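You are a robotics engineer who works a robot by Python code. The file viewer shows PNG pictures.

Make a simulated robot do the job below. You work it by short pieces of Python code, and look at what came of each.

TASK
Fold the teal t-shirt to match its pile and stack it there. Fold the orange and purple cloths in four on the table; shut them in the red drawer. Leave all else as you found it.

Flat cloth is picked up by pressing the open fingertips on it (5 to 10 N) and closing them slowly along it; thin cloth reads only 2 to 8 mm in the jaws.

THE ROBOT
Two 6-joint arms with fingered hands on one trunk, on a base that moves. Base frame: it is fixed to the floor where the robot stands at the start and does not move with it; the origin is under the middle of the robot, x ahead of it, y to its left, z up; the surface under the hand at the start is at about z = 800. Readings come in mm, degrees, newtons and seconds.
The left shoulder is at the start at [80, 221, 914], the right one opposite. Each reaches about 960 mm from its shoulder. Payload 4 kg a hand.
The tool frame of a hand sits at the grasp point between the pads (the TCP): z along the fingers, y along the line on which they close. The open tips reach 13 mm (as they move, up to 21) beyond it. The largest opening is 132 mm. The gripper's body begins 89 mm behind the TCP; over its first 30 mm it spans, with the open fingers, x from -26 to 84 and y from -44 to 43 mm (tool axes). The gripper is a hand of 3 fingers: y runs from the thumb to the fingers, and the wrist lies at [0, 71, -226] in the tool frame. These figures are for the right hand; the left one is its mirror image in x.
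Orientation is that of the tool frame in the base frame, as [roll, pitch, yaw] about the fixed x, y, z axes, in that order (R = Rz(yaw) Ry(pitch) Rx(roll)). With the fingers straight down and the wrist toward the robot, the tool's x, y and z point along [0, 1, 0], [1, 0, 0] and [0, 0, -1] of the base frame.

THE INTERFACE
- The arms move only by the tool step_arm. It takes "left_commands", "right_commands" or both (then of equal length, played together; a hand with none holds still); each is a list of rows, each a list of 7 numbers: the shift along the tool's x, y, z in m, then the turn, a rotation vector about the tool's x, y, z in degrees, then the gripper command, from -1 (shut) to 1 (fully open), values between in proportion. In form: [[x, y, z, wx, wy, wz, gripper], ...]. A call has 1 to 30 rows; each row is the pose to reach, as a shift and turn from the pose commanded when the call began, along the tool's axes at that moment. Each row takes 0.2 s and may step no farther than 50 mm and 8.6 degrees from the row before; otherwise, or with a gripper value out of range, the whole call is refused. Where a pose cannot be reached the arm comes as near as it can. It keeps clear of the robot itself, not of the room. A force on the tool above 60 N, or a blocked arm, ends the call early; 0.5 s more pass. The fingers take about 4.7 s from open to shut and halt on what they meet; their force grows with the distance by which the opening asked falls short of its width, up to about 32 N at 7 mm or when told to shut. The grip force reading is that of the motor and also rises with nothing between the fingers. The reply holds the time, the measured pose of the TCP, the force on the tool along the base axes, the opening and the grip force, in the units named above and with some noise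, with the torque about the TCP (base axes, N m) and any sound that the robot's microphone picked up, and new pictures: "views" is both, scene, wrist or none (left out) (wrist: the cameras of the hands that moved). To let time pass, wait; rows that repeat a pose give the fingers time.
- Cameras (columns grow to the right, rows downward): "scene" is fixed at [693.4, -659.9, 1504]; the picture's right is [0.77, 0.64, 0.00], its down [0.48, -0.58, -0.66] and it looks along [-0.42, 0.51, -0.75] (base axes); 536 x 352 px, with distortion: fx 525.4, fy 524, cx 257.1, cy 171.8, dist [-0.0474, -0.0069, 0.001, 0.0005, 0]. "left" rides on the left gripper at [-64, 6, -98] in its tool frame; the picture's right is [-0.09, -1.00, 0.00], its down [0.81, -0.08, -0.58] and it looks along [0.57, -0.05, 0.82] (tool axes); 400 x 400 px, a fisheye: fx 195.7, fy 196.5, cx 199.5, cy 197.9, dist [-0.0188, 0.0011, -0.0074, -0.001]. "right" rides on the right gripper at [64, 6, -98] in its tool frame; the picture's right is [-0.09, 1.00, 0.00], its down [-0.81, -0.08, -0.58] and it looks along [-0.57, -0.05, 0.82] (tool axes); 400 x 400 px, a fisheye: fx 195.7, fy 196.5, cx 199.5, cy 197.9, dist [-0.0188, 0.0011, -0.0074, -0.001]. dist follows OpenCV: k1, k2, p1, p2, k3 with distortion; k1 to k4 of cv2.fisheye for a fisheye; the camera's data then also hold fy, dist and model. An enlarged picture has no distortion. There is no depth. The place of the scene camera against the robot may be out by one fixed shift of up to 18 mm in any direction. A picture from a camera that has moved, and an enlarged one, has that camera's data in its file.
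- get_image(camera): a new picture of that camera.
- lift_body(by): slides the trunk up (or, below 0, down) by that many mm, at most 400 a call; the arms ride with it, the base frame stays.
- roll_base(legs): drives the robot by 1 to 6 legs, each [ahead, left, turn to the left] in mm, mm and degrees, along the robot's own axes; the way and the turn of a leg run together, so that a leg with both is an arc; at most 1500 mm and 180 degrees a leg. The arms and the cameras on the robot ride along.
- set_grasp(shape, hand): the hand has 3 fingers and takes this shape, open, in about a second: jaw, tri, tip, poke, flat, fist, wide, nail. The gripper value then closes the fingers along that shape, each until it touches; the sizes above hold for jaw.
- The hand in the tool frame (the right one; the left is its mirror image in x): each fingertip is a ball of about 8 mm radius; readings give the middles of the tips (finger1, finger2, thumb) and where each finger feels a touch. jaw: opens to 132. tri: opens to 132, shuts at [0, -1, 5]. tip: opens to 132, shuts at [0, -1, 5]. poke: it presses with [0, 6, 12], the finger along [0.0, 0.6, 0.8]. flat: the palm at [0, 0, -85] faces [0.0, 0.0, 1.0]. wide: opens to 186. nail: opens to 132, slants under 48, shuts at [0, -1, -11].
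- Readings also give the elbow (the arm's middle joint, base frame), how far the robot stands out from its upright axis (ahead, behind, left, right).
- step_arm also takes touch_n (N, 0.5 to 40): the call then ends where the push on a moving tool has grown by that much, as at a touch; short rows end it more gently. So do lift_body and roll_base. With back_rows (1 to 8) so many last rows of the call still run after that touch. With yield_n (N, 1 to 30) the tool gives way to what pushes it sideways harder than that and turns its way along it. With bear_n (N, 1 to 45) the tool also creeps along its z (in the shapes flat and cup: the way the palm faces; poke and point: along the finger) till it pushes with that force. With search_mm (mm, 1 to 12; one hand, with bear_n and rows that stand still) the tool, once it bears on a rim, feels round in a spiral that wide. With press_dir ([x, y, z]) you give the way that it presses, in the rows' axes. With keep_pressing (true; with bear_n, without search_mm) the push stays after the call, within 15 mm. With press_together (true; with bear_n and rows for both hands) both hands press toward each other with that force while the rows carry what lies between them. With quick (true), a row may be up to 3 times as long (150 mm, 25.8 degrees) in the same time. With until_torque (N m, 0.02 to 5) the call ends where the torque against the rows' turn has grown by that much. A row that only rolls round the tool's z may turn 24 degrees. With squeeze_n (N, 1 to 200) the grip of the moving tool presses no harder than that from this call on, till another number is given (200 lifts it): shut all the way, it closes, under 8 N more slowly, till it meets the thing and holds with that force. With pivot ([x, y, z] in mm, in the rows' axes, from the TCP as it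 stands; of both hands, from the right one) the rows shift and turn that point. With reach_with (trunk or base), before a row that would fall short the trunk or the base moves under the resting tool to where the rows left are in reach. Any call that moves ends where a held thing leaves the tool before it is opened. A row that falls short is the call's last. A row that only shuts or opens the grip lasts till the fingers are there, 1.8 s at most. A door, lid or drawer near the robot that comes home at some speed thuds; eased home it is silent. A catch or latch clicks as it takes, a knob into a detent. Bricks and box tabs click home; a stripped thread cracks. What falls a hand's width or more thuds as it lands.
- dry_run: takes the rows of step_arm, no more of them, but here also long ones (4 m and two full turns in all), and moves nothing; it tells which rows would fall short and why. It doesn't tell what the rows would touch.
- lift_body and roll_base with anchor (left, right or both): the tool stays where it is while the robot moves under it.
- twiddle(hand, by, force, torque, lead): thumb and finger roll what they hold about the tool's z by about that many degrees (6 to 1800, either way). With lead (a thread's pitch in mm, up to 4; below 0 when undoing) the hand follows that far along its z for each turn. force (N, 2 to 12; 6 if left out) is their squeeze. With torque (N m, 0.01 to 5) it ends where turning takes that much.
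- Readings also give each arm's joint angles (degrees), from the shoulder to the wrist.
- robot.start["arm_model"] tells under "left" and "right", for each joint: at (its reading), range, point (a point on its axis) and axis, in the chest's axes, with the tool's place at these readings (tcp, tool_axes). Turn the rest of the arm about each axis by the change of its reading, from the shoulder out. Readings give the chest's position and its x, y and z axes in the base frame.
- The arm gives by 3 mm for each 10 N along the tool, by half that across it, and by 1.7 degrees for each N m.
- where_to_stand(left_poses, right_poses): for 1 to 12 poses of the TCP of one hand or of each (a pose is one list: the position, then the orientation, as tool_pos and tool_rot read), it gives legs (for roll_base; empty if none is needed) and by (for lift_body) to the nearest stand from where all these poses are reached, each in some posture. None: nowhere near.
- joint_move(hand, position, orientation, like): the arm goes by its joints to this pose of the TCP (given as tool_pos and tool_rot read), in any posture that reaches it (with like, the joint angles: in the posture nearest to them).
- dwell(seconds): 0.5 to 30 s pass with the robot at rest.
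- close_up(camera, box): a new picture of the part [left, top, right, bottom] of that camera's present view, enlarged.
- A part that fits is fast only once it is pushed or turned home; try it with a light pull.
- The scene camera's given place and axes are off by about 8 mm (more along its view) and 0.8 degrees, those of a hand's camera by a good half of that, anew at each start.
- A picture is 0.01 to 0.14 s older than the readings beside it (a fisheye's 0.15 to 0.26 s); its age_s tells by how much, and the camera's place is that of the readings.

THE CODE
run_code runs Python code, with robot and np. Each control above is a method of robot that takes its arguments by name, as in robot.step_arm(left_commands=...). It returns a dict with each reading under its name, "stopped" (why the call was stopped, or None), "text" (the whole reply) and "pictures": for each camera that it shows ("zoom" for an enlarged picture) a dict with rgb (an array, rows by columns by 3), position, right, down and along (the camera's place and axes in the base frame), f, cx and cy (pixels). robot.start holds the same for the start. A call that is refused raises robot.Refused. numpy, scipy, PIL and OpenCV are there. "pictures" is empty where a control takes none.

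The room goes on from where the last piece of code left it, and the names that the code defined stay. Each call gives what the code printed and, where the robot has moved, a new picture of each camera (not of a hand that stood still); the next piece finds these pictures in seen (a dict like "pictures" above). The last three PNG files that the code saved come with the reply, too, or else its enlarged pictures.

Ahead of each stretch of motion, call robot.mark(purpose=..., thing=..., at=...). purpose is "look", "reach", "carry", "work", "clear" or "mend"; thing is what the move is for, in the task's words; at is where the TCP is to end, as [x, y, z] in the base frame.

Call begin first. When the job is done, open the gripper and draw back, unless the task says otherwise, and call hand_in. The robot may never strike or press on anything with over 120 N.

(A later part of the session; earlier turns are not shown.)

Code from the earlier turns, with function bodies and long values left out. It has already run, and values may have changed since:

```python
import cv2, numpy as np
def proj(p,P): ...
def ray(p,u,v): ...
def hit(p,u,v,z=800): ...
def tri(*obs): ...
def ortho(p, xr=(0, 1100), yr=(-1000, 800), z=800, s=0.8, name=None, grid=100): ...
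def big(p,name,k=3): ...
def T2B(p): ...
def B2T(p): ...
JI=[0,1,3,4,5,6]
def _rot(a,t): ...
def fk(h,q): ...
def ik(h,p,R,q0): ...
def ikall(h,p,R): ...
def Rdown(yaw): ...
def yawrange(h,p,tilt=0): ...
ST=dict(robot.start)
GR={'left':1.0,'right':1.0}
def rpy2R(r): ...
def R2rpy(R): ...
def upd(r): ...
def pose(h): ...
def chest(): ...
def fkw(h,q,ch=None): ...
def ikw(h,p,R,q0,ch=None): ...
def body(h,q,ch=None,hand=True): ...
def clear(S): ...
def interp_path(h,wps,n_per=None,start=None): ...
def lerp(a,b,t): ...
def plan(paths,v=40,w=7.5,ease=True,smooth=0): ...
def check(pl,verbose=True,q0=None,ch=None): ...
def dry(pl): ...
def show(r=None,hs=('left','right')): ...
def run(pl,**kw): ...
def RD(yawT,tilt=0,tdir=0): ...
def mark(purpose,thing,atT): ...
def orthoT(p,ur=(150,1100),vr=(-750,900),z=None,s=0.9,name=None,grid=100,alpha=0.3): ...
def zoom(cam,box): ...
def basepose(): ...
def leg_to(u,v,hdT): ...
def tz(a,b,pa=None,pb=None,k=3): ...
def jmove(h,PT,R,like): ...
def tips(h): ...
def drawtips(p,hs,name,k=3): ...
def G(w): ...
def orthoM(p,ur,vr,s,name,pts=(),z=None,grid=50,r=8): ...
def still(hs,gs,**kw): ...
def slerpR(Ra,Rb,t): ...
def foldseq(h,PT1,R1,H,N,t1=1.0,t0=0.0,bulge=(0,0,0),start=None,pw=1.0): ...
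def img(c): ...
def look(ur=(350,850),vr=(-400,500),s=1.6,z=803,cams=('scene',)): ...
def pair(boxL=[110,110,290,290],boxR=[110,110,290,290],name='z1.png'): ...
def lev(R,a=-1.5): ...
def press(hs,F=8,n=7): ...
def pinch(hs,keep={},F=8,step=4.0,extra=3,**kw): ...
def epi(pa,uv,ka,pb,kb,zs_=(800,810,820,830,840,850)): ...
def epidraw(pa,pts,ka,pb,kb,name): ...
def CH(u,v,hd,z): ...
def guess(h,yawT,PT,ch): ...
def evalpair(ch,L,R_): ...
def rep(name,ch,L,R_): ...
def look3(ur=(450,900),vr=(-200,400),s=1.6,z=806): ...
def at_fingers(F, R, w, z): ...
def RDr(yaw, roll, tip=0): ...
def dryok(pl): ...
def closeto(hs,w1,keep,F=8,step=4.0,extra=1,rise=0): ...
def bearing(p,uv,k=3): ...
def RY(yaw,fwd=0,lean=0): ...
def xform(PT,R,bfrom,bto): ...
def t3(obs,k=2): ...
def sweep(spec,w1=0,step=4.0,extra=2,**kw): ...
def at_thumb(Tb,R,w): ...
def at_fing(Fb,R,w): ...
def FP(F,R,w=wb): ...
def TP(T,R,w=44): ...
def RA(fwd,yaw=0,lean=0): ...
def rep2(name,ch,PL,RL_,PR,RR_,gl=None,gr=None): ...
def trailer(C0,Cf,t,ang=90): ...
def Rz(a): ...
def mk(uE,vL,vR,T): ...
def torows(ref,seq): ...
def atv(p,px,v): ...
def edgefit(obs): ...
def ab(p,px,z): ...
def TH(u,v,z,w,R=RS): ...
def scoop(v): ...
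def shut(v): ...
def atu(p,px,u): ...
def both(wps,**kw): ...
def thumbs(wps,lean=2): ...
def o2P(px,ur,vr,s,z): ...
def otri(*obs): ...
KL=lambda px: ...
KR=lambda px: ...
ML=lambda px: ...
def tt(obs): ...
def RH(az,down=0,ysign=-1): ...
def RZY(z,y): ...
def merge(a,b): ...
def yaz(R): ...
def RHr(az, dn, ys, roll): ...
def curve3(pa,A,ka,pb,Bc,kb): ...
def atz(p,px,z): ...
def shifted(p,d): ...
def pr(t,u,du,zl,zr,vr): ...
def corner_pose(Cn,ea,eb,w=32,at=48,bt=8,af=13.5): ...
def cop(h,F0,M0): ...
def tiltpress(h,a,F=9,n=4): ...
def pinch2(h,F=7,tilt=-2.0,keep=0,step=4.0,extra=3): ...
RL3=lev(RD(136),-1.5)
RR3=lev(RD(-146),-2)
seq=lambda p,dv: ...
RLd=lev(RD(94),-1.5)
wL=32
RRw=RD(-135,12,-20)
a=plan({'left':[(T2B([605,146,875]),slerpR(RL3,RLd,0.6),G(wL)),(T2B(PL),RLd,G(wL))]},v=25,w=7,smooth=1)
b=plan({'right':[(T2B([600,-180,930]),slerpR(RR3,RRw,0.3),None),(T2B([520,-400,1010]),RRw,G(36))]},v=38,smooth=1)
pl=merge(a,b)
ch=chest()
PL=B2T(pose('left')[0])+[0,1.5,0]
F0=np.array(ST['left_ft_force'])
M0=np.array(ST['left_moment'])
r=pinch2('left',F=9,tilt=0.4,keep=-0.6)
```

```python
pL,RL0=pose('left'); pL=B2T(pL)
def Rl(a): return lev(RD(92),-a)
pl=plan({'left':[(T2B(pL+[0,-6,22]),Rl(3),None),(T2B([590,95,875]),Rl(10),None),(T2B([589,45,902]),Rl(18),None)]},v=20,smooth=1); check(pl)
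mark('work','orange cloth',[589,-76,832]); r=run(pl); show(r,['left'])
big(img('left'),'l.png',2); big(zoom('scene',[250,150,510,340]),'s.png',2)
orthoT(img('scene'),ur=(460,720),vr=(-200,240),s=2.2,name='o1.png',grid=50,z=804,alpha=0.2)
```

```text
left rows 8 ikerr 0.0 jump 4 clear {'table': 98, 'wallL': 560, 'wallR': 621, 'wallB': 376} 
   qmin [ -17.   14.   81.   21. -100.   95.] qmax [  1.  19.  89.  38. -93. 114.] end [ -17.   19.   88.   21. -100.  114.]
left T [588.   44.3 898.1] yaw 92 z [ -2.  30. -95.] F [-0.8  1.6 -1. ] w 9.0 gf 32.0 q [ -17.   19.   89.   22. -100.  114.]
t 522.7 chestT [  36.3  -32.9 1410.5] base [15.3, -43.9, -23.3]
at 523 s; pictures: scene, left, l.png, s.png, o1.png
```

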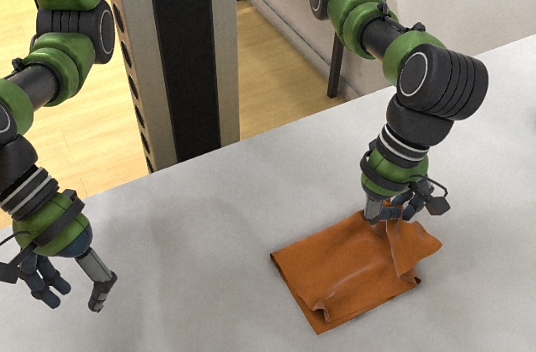

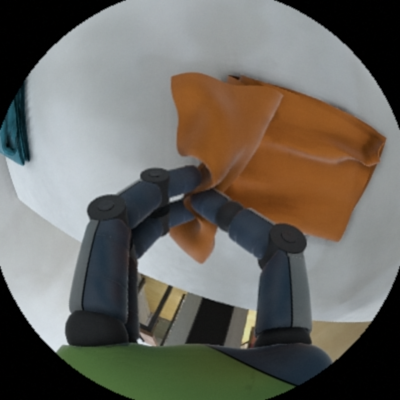

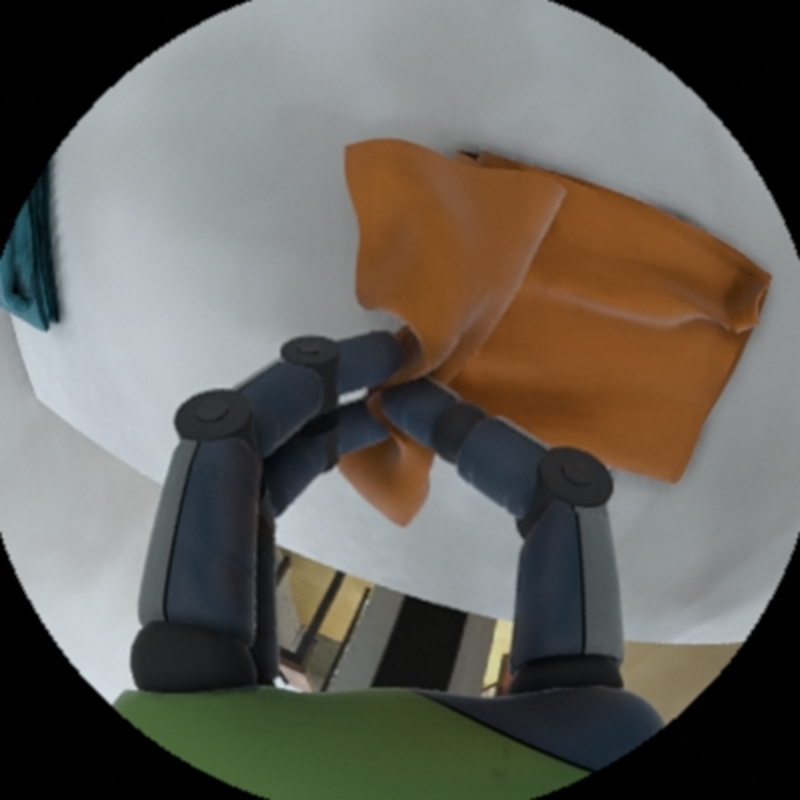

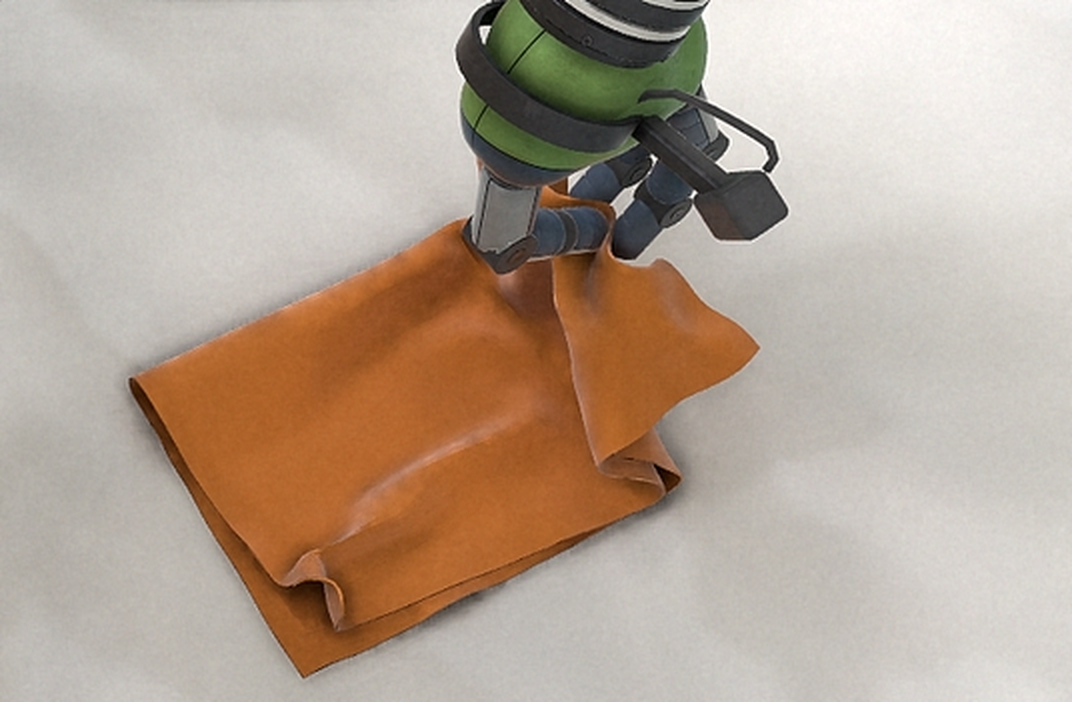

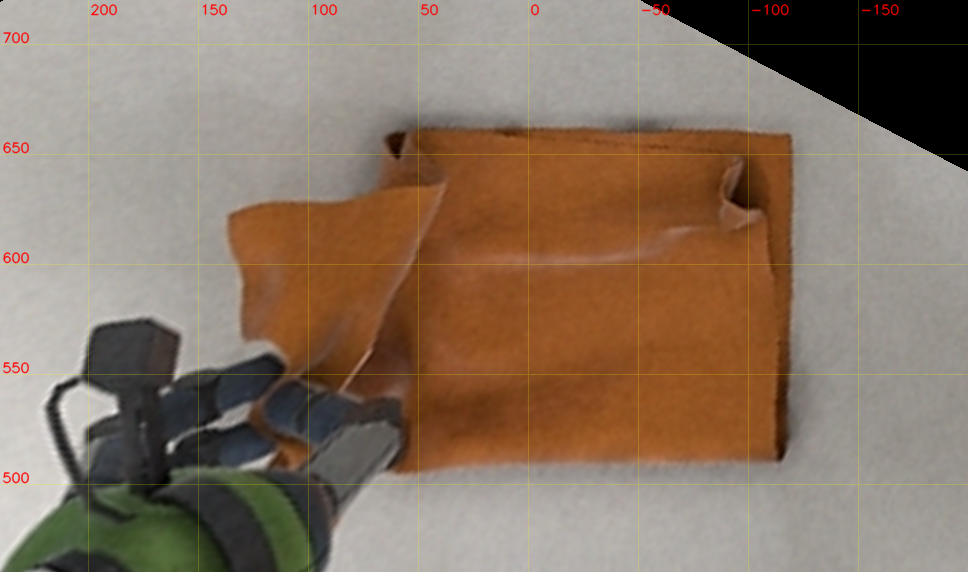

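```python
for ln in (42,50):
    pl=plan({'left':[(T2B([588,0,897]),Rl(18+(ln-18)*0.35),None),(T2B([587,-45,868]),Rl(18+(ln-18)*0.75),None),(T2B([586,-80,836]),Rl(ln),None)]},v=18,smooth=1); Q=check(pl)
    A=body('left',Q['left'][-1]); B=body('right',np.array(ST['right_joint angles'])); print((np.linalg.norm(A[:,None,:3]-B[None,:,:3],axis=2)-A[:,None,3]-B[None,:,3]).min(), dryok(pl))
    p,R,_=pl['left'][-1]; print('thumb knuckle z',(p+R@np.array([0,-48,-42]))[2]-13)
```

```text
left rows 10 ikerr 0.0 jump 8 clear {'table': 78, 'wallL': 594, 'wallR': 421, 'wallB': 378} 
   qmin [-38.  20.  40.  -2. -99. 115.] qmax [-18.  40.  87.  20. -81. 130.] end [-38.  40.  40.  -2. -81. 130.]
101.93342280371738 True
thumb knuckle z 822.0938135648254
left rows 10 ikerr 2.2 jump 15 clear {'table': 67, 'wallL': 594, 'wallR': 394, 'wallB': 378} 
   qmin [-40.  20.  12.  -8. -99. 115.] qmax [-19.  53.  87.  20. -71. 134.] end [-40.  53.  12.  -8. -71. 134.]
79.93614213855079 True
thumb knuckle z 813.2269463371238
at 523 s; pictures: scene
```

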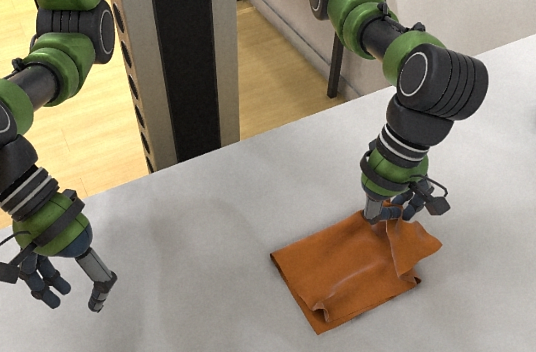

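```python
ln=43
pl=plan({'left':[(T2B([588,0,897]),Rl(18+(ln-18)*0.35),None),(T2B([587,-45,868]),Rl(18+(ln-18)*0.75),None),(T2B([586,-80,836]),Rl(ln),None)]},v=18,smooth=1)
r=run(pl); show(r,['left'])
big(img('left'),'l.png',2); big(zoom('scene',[230,190,450,345]),'s.png',2); big(zoom('right',[10,170,130,290]),'r.png',2)
```

```text
left T [585.8 -79.2 835.3] yaw 92 z [ -2.  68. -73.] F [0.6 0.4 0.1] w 9.0 gf 32.0 q [-38.  40.  40.  -2. -82. 130.]
t 526.5 chestT [  36.6  -33.9 1410.5] base [15.3, -43.9, -23.3]
at 526 s; pictures: scene, left, l.png, s.png, r.png
```

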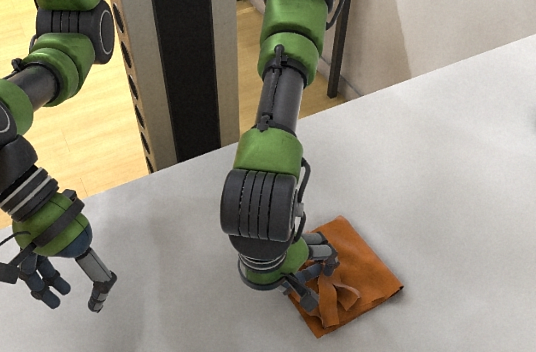

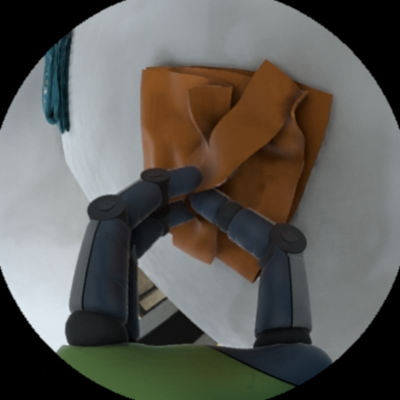

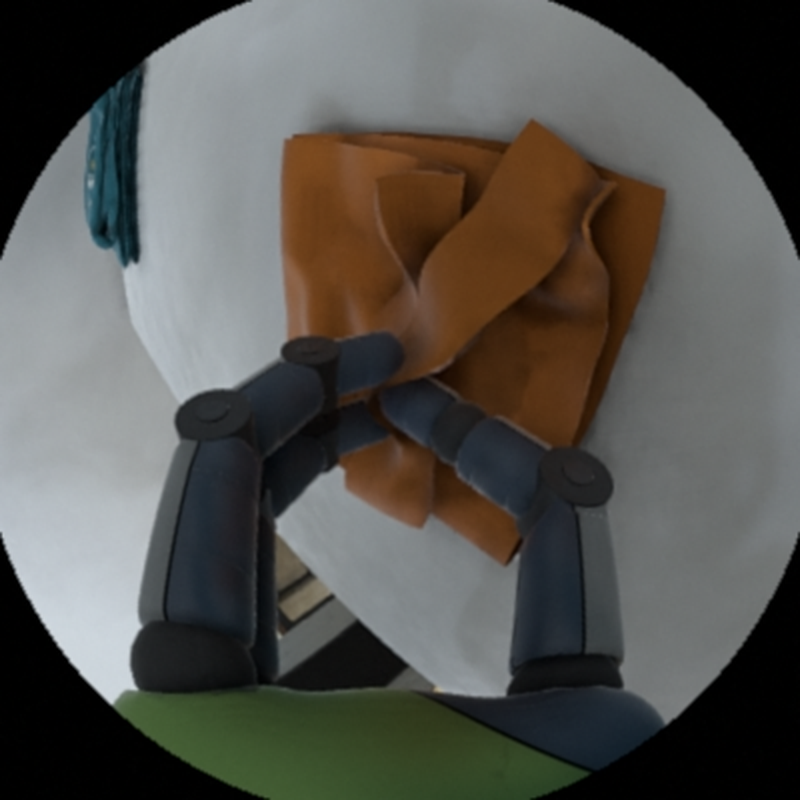

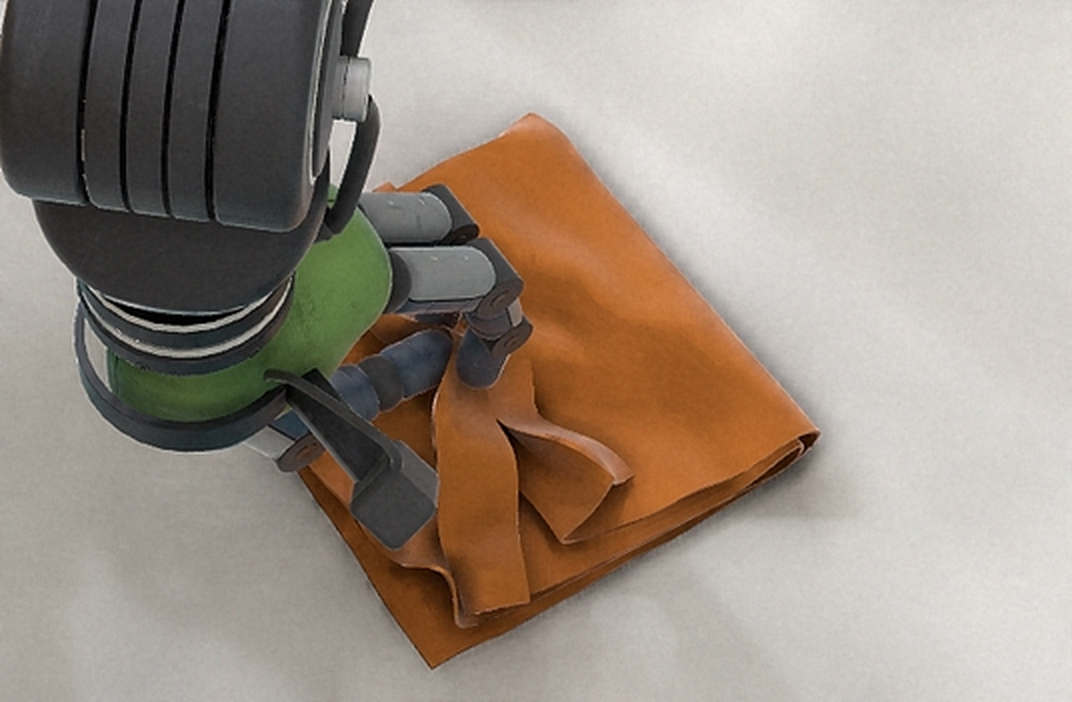

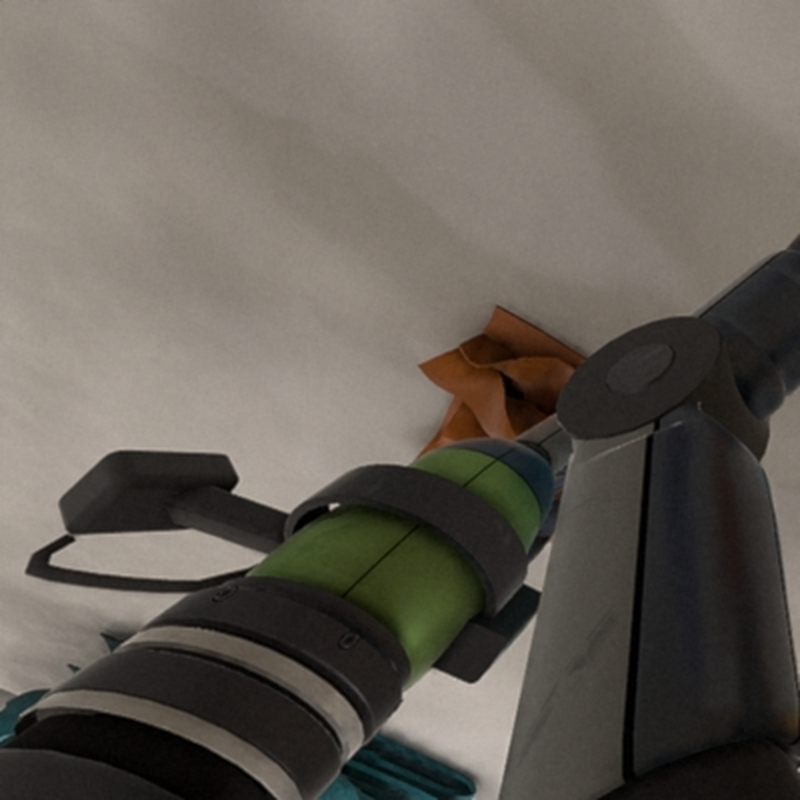

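```python
F=np.mean([B2T(t) for t in tips('left')[:2]],0); print(F, B2T(tips('left')[2]))
mark('clear','orange cloth',[586,-100,836])
W=[(40,14,F+[0,1,2]),(33,22,F+[0,3,1]),(26,30,F+[0,5,-2]),(19,38,F+[0,6,-5]),(12,44,F+[0,6,-8]),(5,48,F+[0,6,-11]),(0,48,F+[0,6,-13])]
seq=[(T2B(at_fing(f,Rl(a),w)),Rl(a),G(w)) for a,w,f in W]
for (a,w,f) in W: print(a,w,f.round(),(f-B2T(Rl(a)[:,1])*(w+17)).round())
pl={'left':seq}; check(pl)
r=run(pl); show(r,['left'])
big(img('left'),'l.png',2); big(zoom('scene',[230,190,450,345]),'s.png',2)
```

```text
[585.7 -72.5 838.1] [585.5 -83.  833.2]
40 14 [586. -71. 840.] [587. -95. 820.]
33 22 [586. -69. 839.] [ 587. -102.  818.]
26 30 [586. -67. 836.] [ 587. -110.  815.]
19 38 [586. -66. 833.] [ 588. -118.  815.]
12 44 [586. -66. 830.] [ 588. -126.  817.]
5 48 [586. -66. 827.] [ 588. -131.  821.]
0 48 [586. -66. 825.] [ 588. -131.  825.]
left rows 7 ikerr 0.0 jump 10 clear {'table': 80, 'wallL': 599, 'wallR': 422, 'wallB': 379} 
   qmin [-37.  22.  41.   0. -81. 113.] qmax [-25.  39.  71.  36. -76. 130.] end [-25.  22.  71.  36. -76. 113.]
left T [586.4 -97.8 830.6] yaw 92 z [  -0.    0. -100.] F [-2.2  2.1 -1.2] w 47.1 gf 0.0 q [-25.  21.  72.  36. -76. 113.]
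t 528.6 chestT [  36.5  -33.4 1410.5] base [15.2, -43.9, -23.3]
at 529 s; pictures: scene, left, l.png, s.png
```

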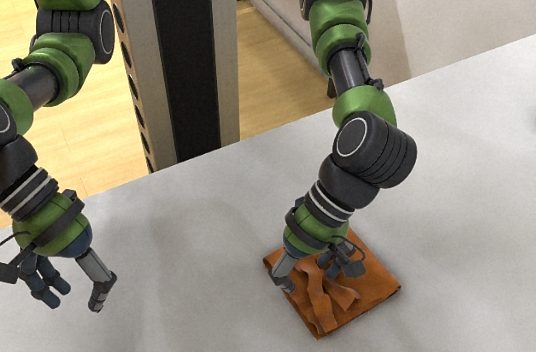

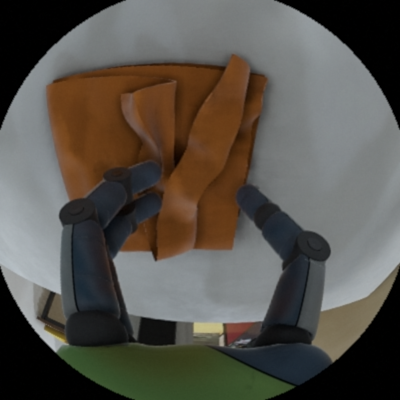

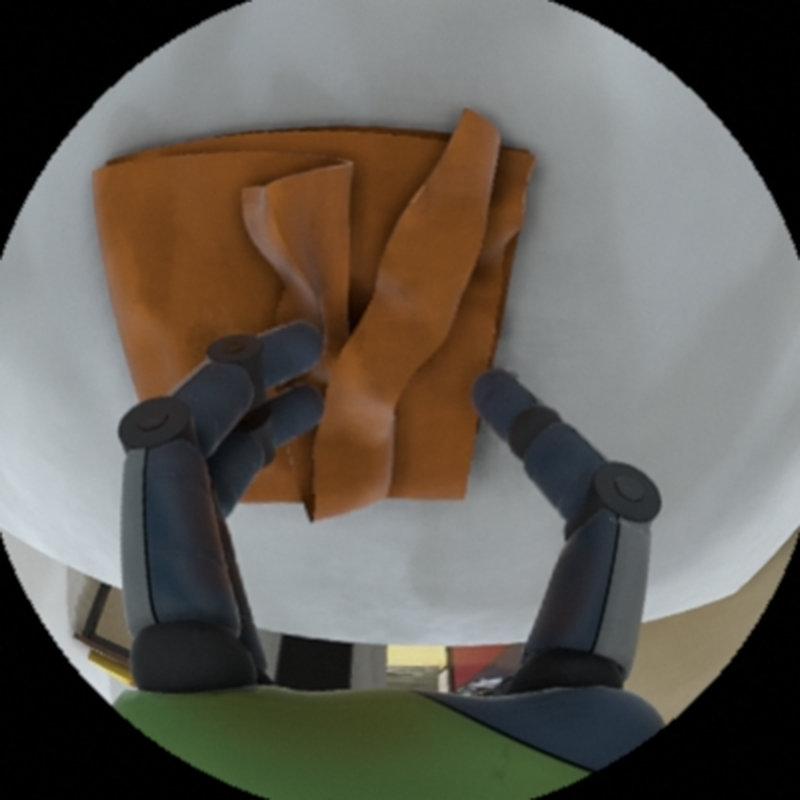

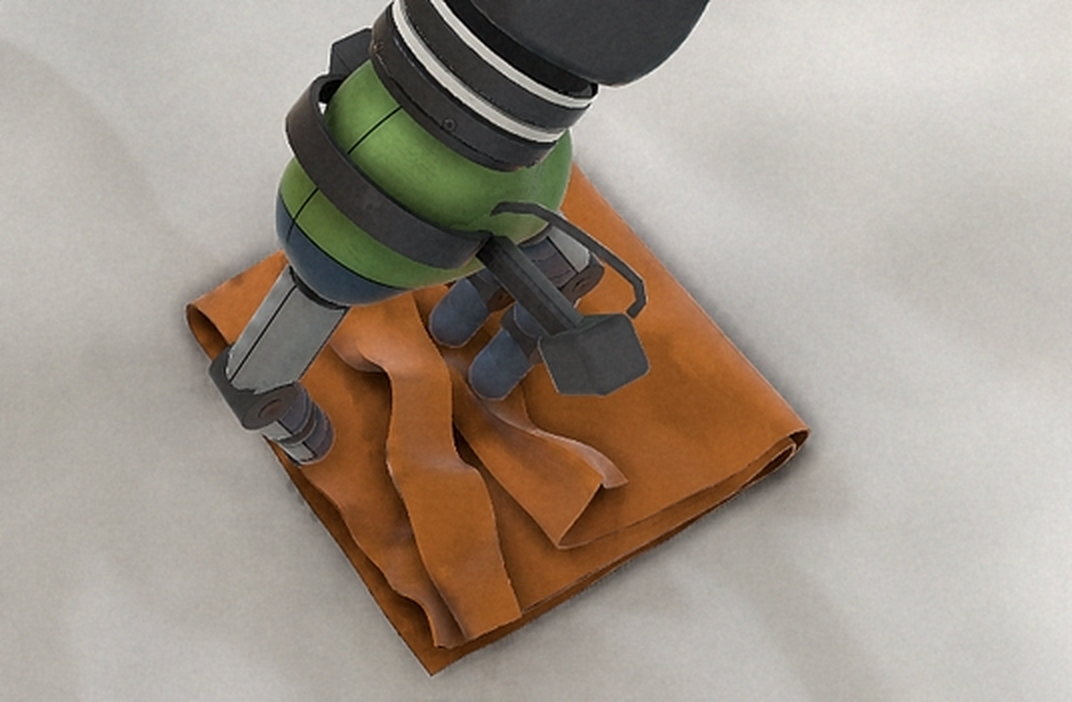

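```python
Lz=zoom('left',[90,40,320,270]); big(Lz,'l.png',3); Sz=zoom('scene',[262,240,392,340]); big(Sz,'s.png',3)
orthoM(img('left'),ur=(480,690),vr=(-160,60),s=4.5,name='o1.png',pts=[B2T(t) for t in tips('left')],z=818)
big(zoom('right',[20,190,110,280]),'r.png',2)
```

```text
at 529 s; pictures: s.png, o1.png, r.png
```

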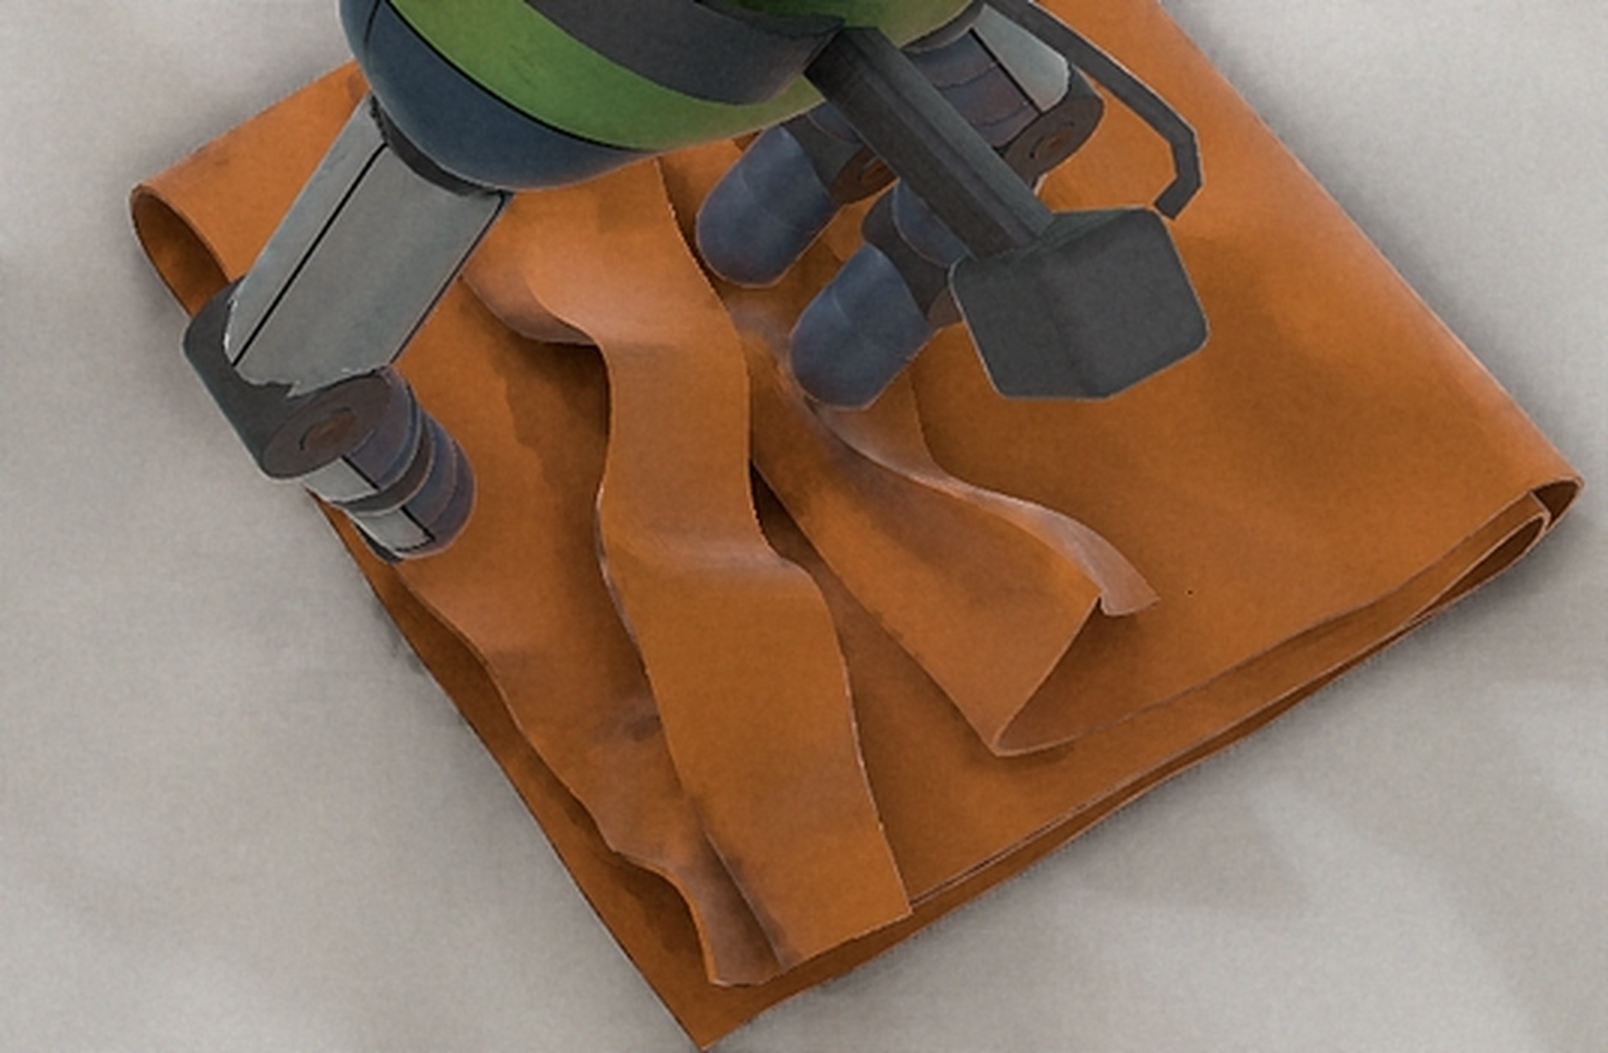

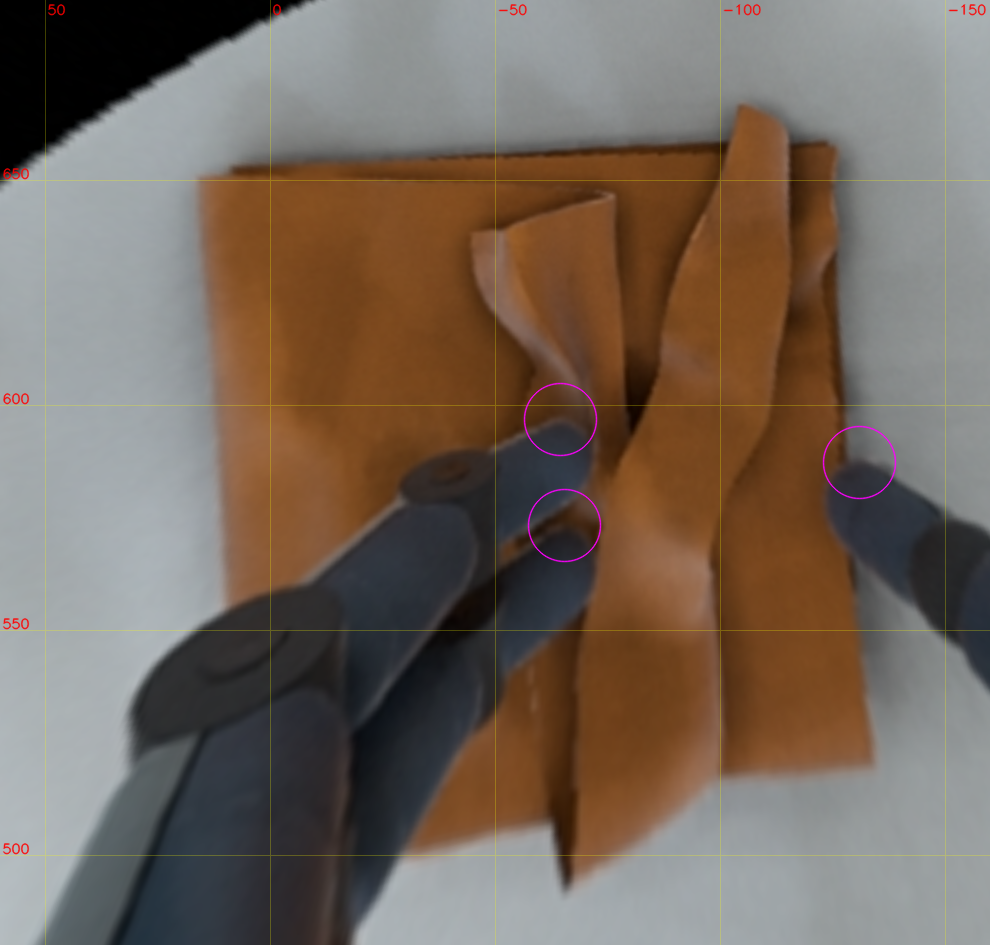

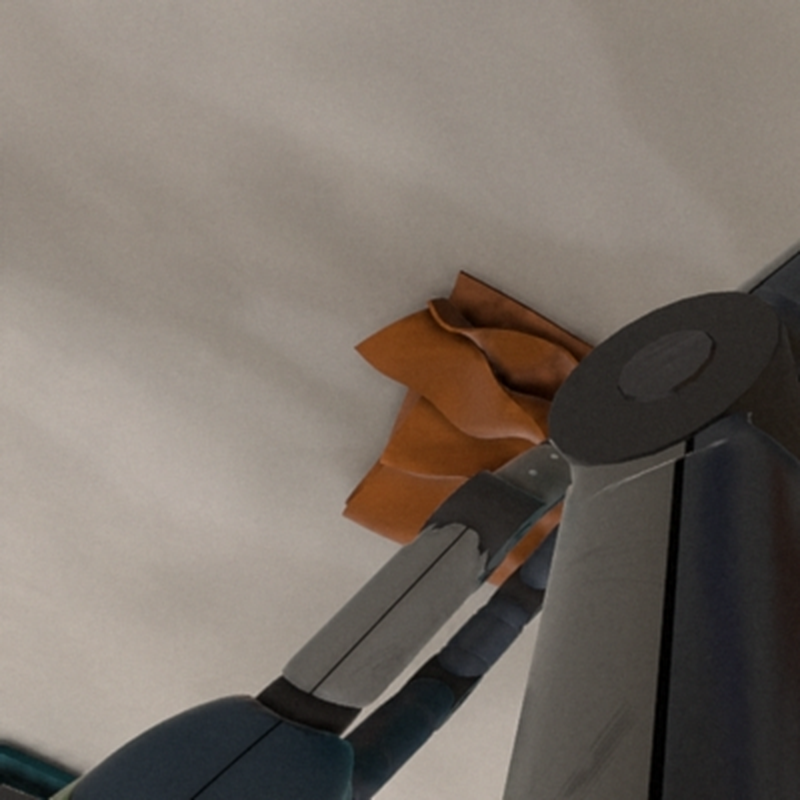

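```python
Rb=lev(RD(92),6); wb=46
def FP(f,R=None,w=None): 
    R=Rb if R is None else R; w=wb if w is None else w
    return (T2B(at_fing(f,R,w)),R,G(w))
pl=plan({'left':[FP([590,-55,834]),FP([598,-34,832]),FP([600,-30,823])]},v=16,ease=False)
pl2=plan({'left':[FP([600,-30,823])]},v=16,ease=False)
seq=pl['left']+[FP([600,v,z]) for v,z in ((-36,822),(-48,822),(-60,822.5),(-72,823),(-84,823.5),(-96,824),(-108,824.5),(-120,825),(-132,826),(-142,830),(-146,845),(-140,868))]
pl={'left':seq}; check(pl)
mark('work','orange cloth',B2T(seq[-3][0])); r=run(pl); show(r,['left'])
big(img('left'),'l.png',2); big(zoom('scene',[230,190,450,345]),'s.png',2)
```

```text
left rows 16 ikerr 0.0 jump 5 clear {'table': 104, 'wallL': 594, 'wallR': 451, 'wallB': 367} 
   qmin [-29.  20.  61.  40. -78. 106.] qmax [-18.  28.  74.  44. -68. 116.] end [-29.  28.  68.  40. -73. 116.]
left T [ 600.9 -170.2  876.1] yaw 92 z [  1. -10. -99.] F [-2.   2.1 -1.4] w 45.5 gf 0.1 q [-29.  27.  70.  40. -73. 117.]
t 532.3 chestT [  36.4  -33.3 1410.5] base [15.3, -43.9, -23.3]
at 532 s; pictures: scene, left, l.png, s.png
```

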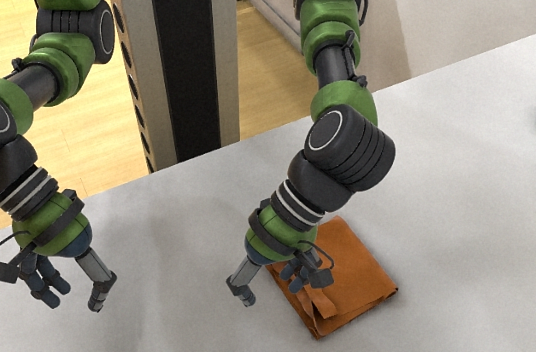

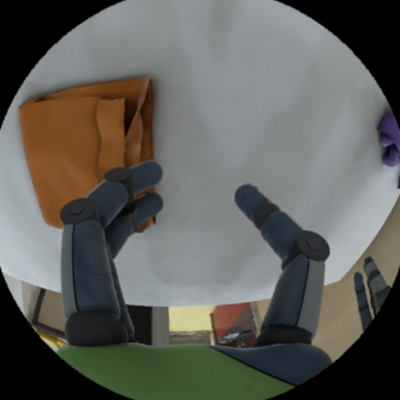

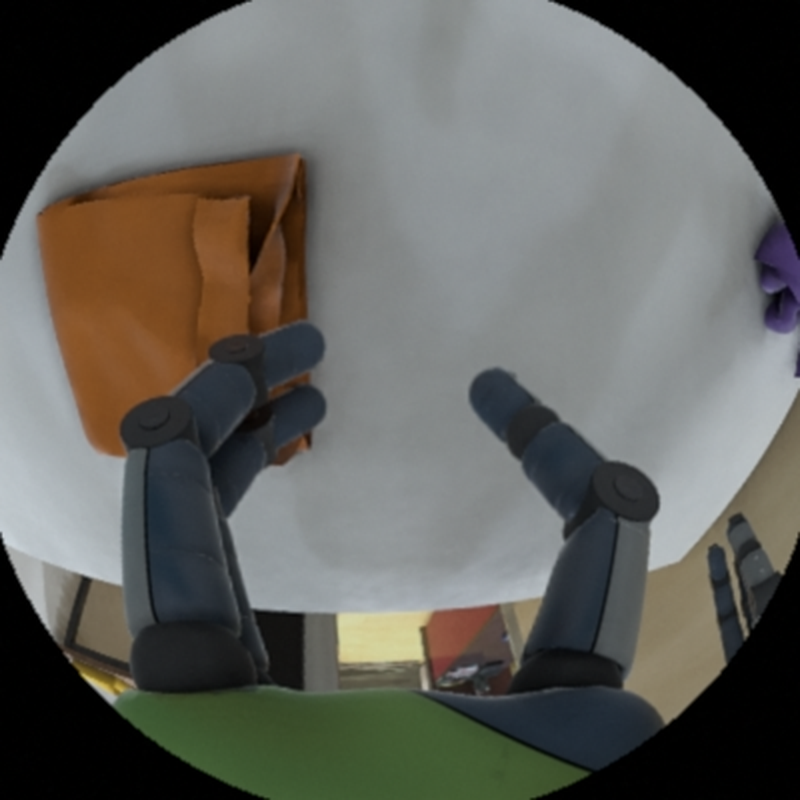

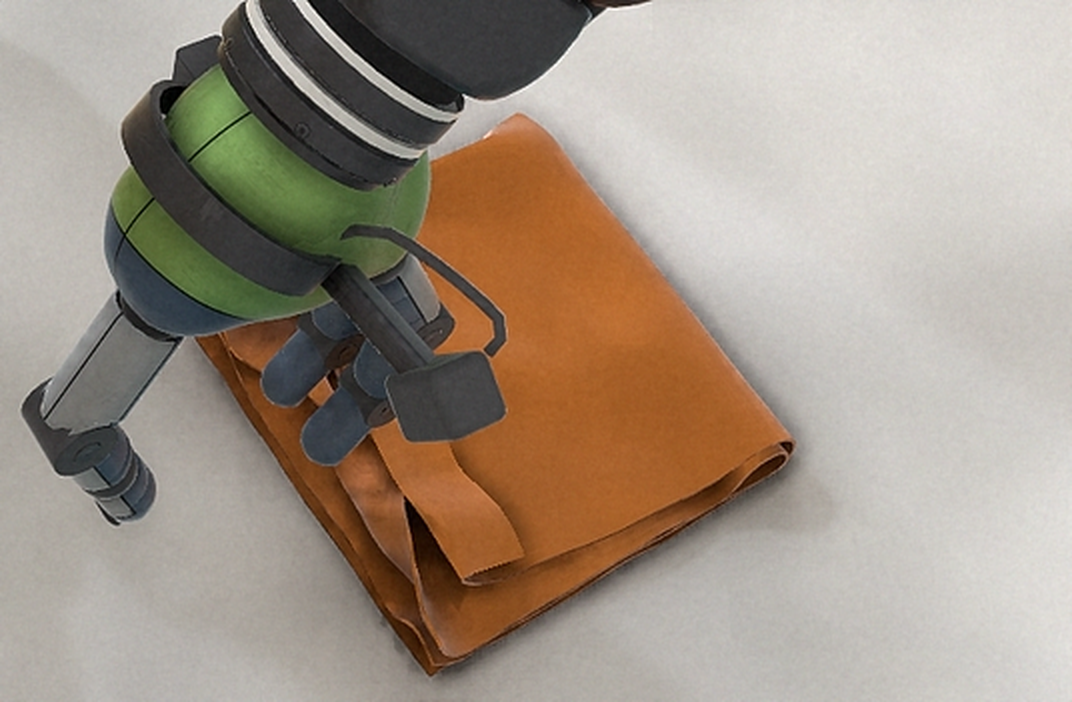

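```python
Lz=zoom('left',[10,60,210,260]); big(Lz,'l.png',3)
orthoM(img('left'),ur=(480,690),vr=(-160,60),s=4.5,name='o1.png',pts=[],z=812)
orthoM(zoom('scene',[230,190,450,345]),ur=(480,690),vr=(-160,60),s=4.5,name='o2.png',pts=[],z=812)
```

```text
at 532 s; pictures: l.png, o1.png, o2.png
```

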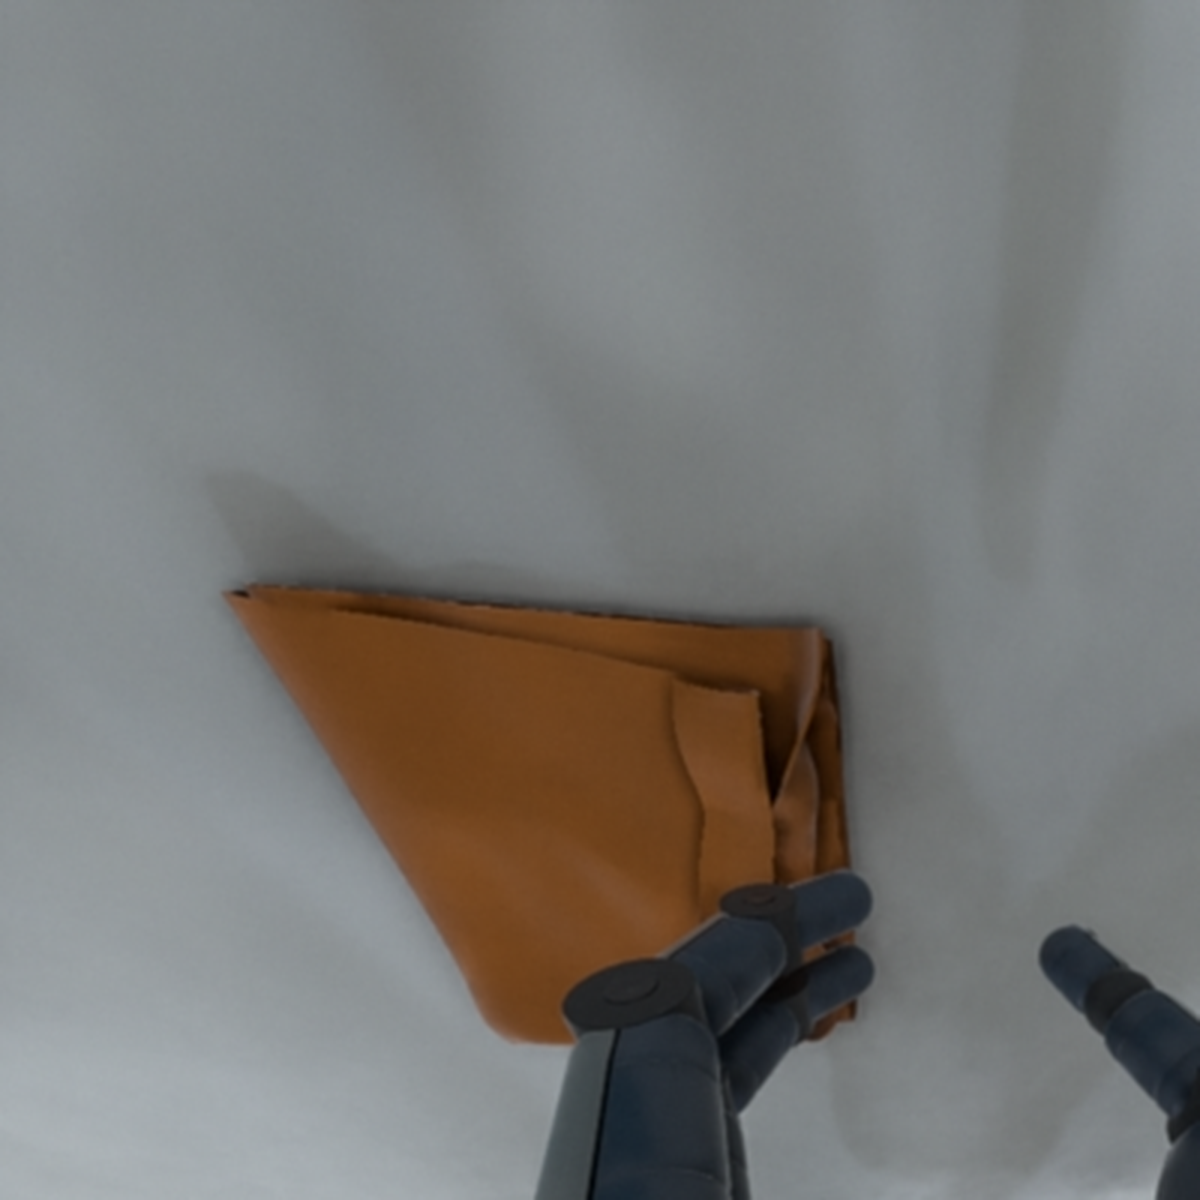

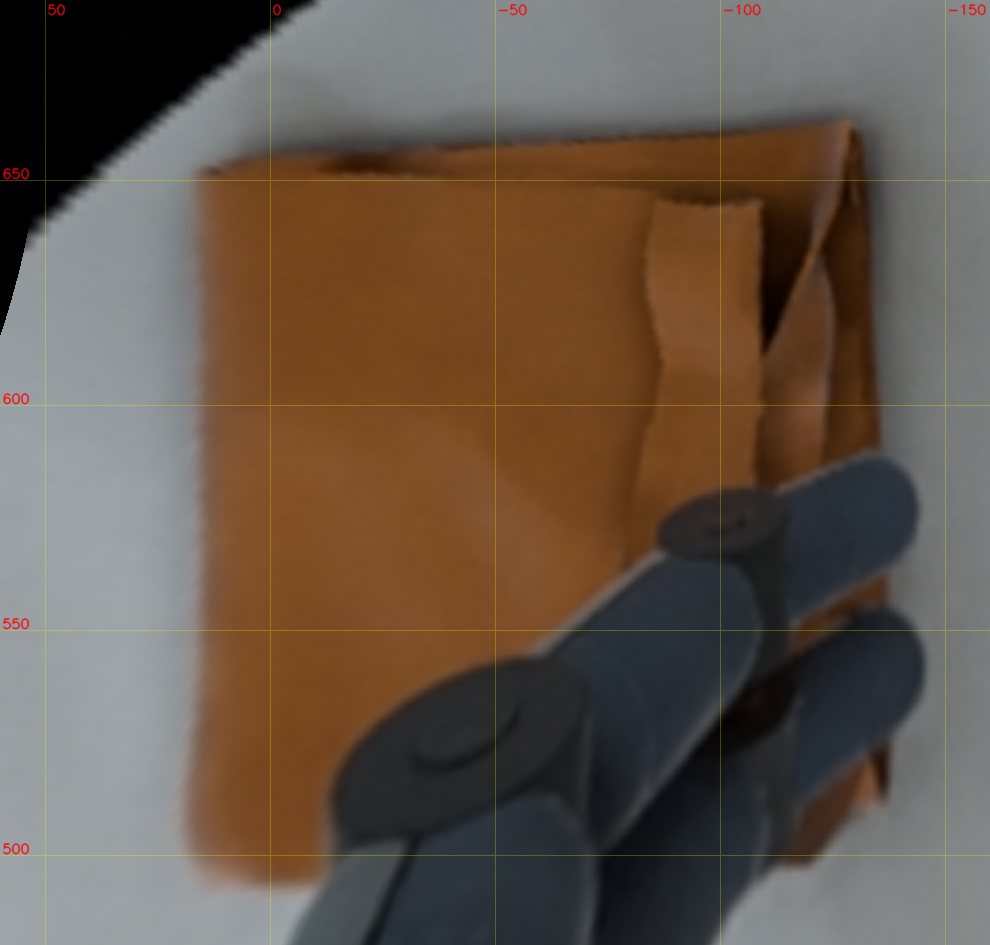

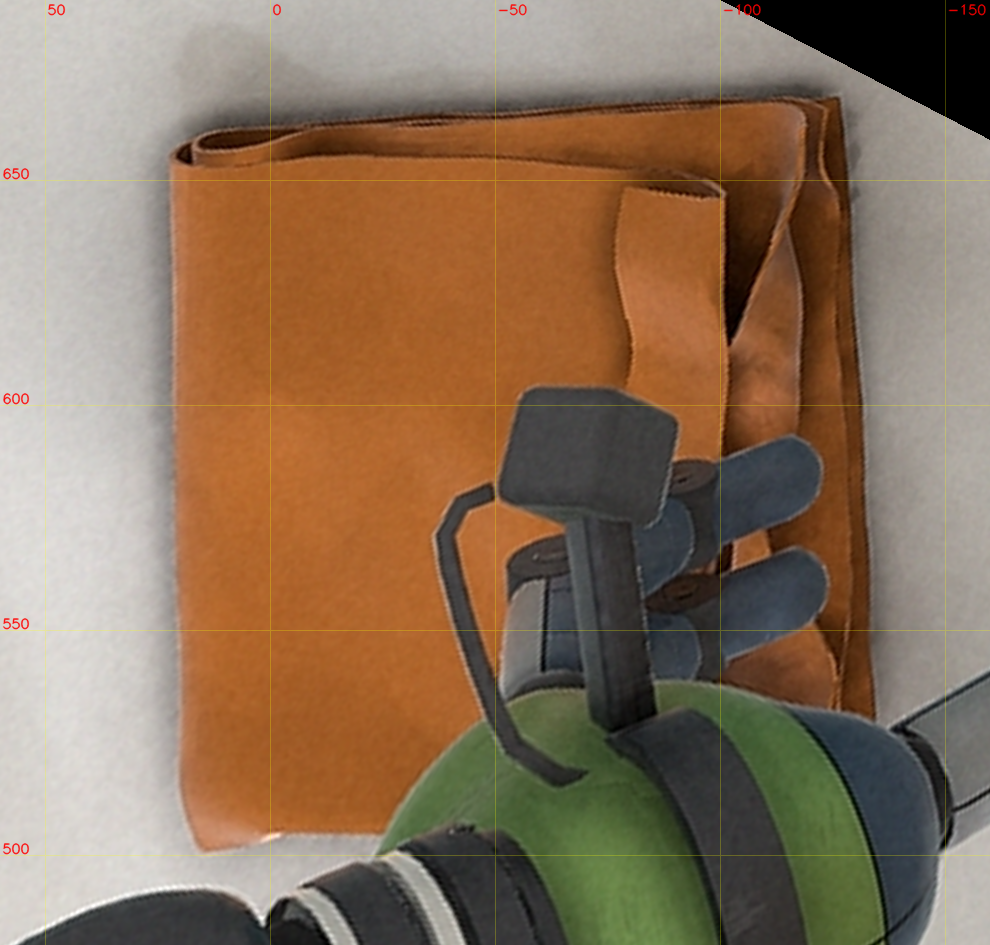

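```python
def spread(h,w1,F=4,step=5.0,keep=1,extra=1,tilt=0):
    w0=(GR[h]+1)*66; n=int(np.ceil((w1-w0)/step)); rows=[]
    for k in range(1,n+extra+1):
        t=min(1,k/n); rows.append([0,float(-keep*(w1-w0)*t/2000),0,float(tilt*t),0,0,float(G(w0+(w1-w0)*t))])
    r=upd(robot.step_arm(**{h+'_commands':rows},**({'bear_n':F} if F else {}))); GR[h]=G(w1); return r
Rs=lev(RD(92),0); Ps=at_thumb([592,-88,0],Rs,16); Ps[2]=820
mark('work','orange cloth',Ps)
pl=plan({'left':[(T2B(Ps+[3,-35,40]),Rs,G(24)),(T2B(Ps+[0,0,22]),Rs,G(16)),(T2B(Ps+[0,0,8]),Rs,G(16)),(T2B(Ps),Rs,G(16))]},v=20)
r=run(pl); r=press(['left'],4,4); show(r,['left']); print(np.round([B2T(t) for t in tips('left')],1))
r=spread('left',76); show(r,['left']); print(np.round([B2T(t) for t in tips('left')],1))
big(img('left'),'l.png',2); big(zoom('scene',[230,190,450,345]),'s.png',2)
```

```text
left T [591.1 -71.9 816.9] yaw 92 z [   0.   -0. -100.] F [-3.2  3.1  7.1] w 16.5 gf 0.0 q [-22.  20.  71.  38. -76. 109.]
t 535.9 chestT [  35.2  -33.1 1410.6] base [15.2, -43.9, -23.3]
[[602.8 -55.2 811.9]
 [578.4 -55.8 811.8]
 [591.8 -88.4 812.8]]
left T [ 592.5 -100.7  816.6] yaw 92 z [   0.   -0. -100.] F [-2.   4.   4.7] w 76.3 gf 0.1 q [-24.  23.  68.  37. -73. 111.]
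t 539.1 chestT [  35.8  -32.9 1410.5] base [15.3, -43.9, -23.3]
[[ 602.3  -55.7  811.6]
 [ 578.9  -53.6  811. ]
 [ 594.9 -147.7  812.8]]
at 539 s; pictures: scene, left, l.png, s.png
```

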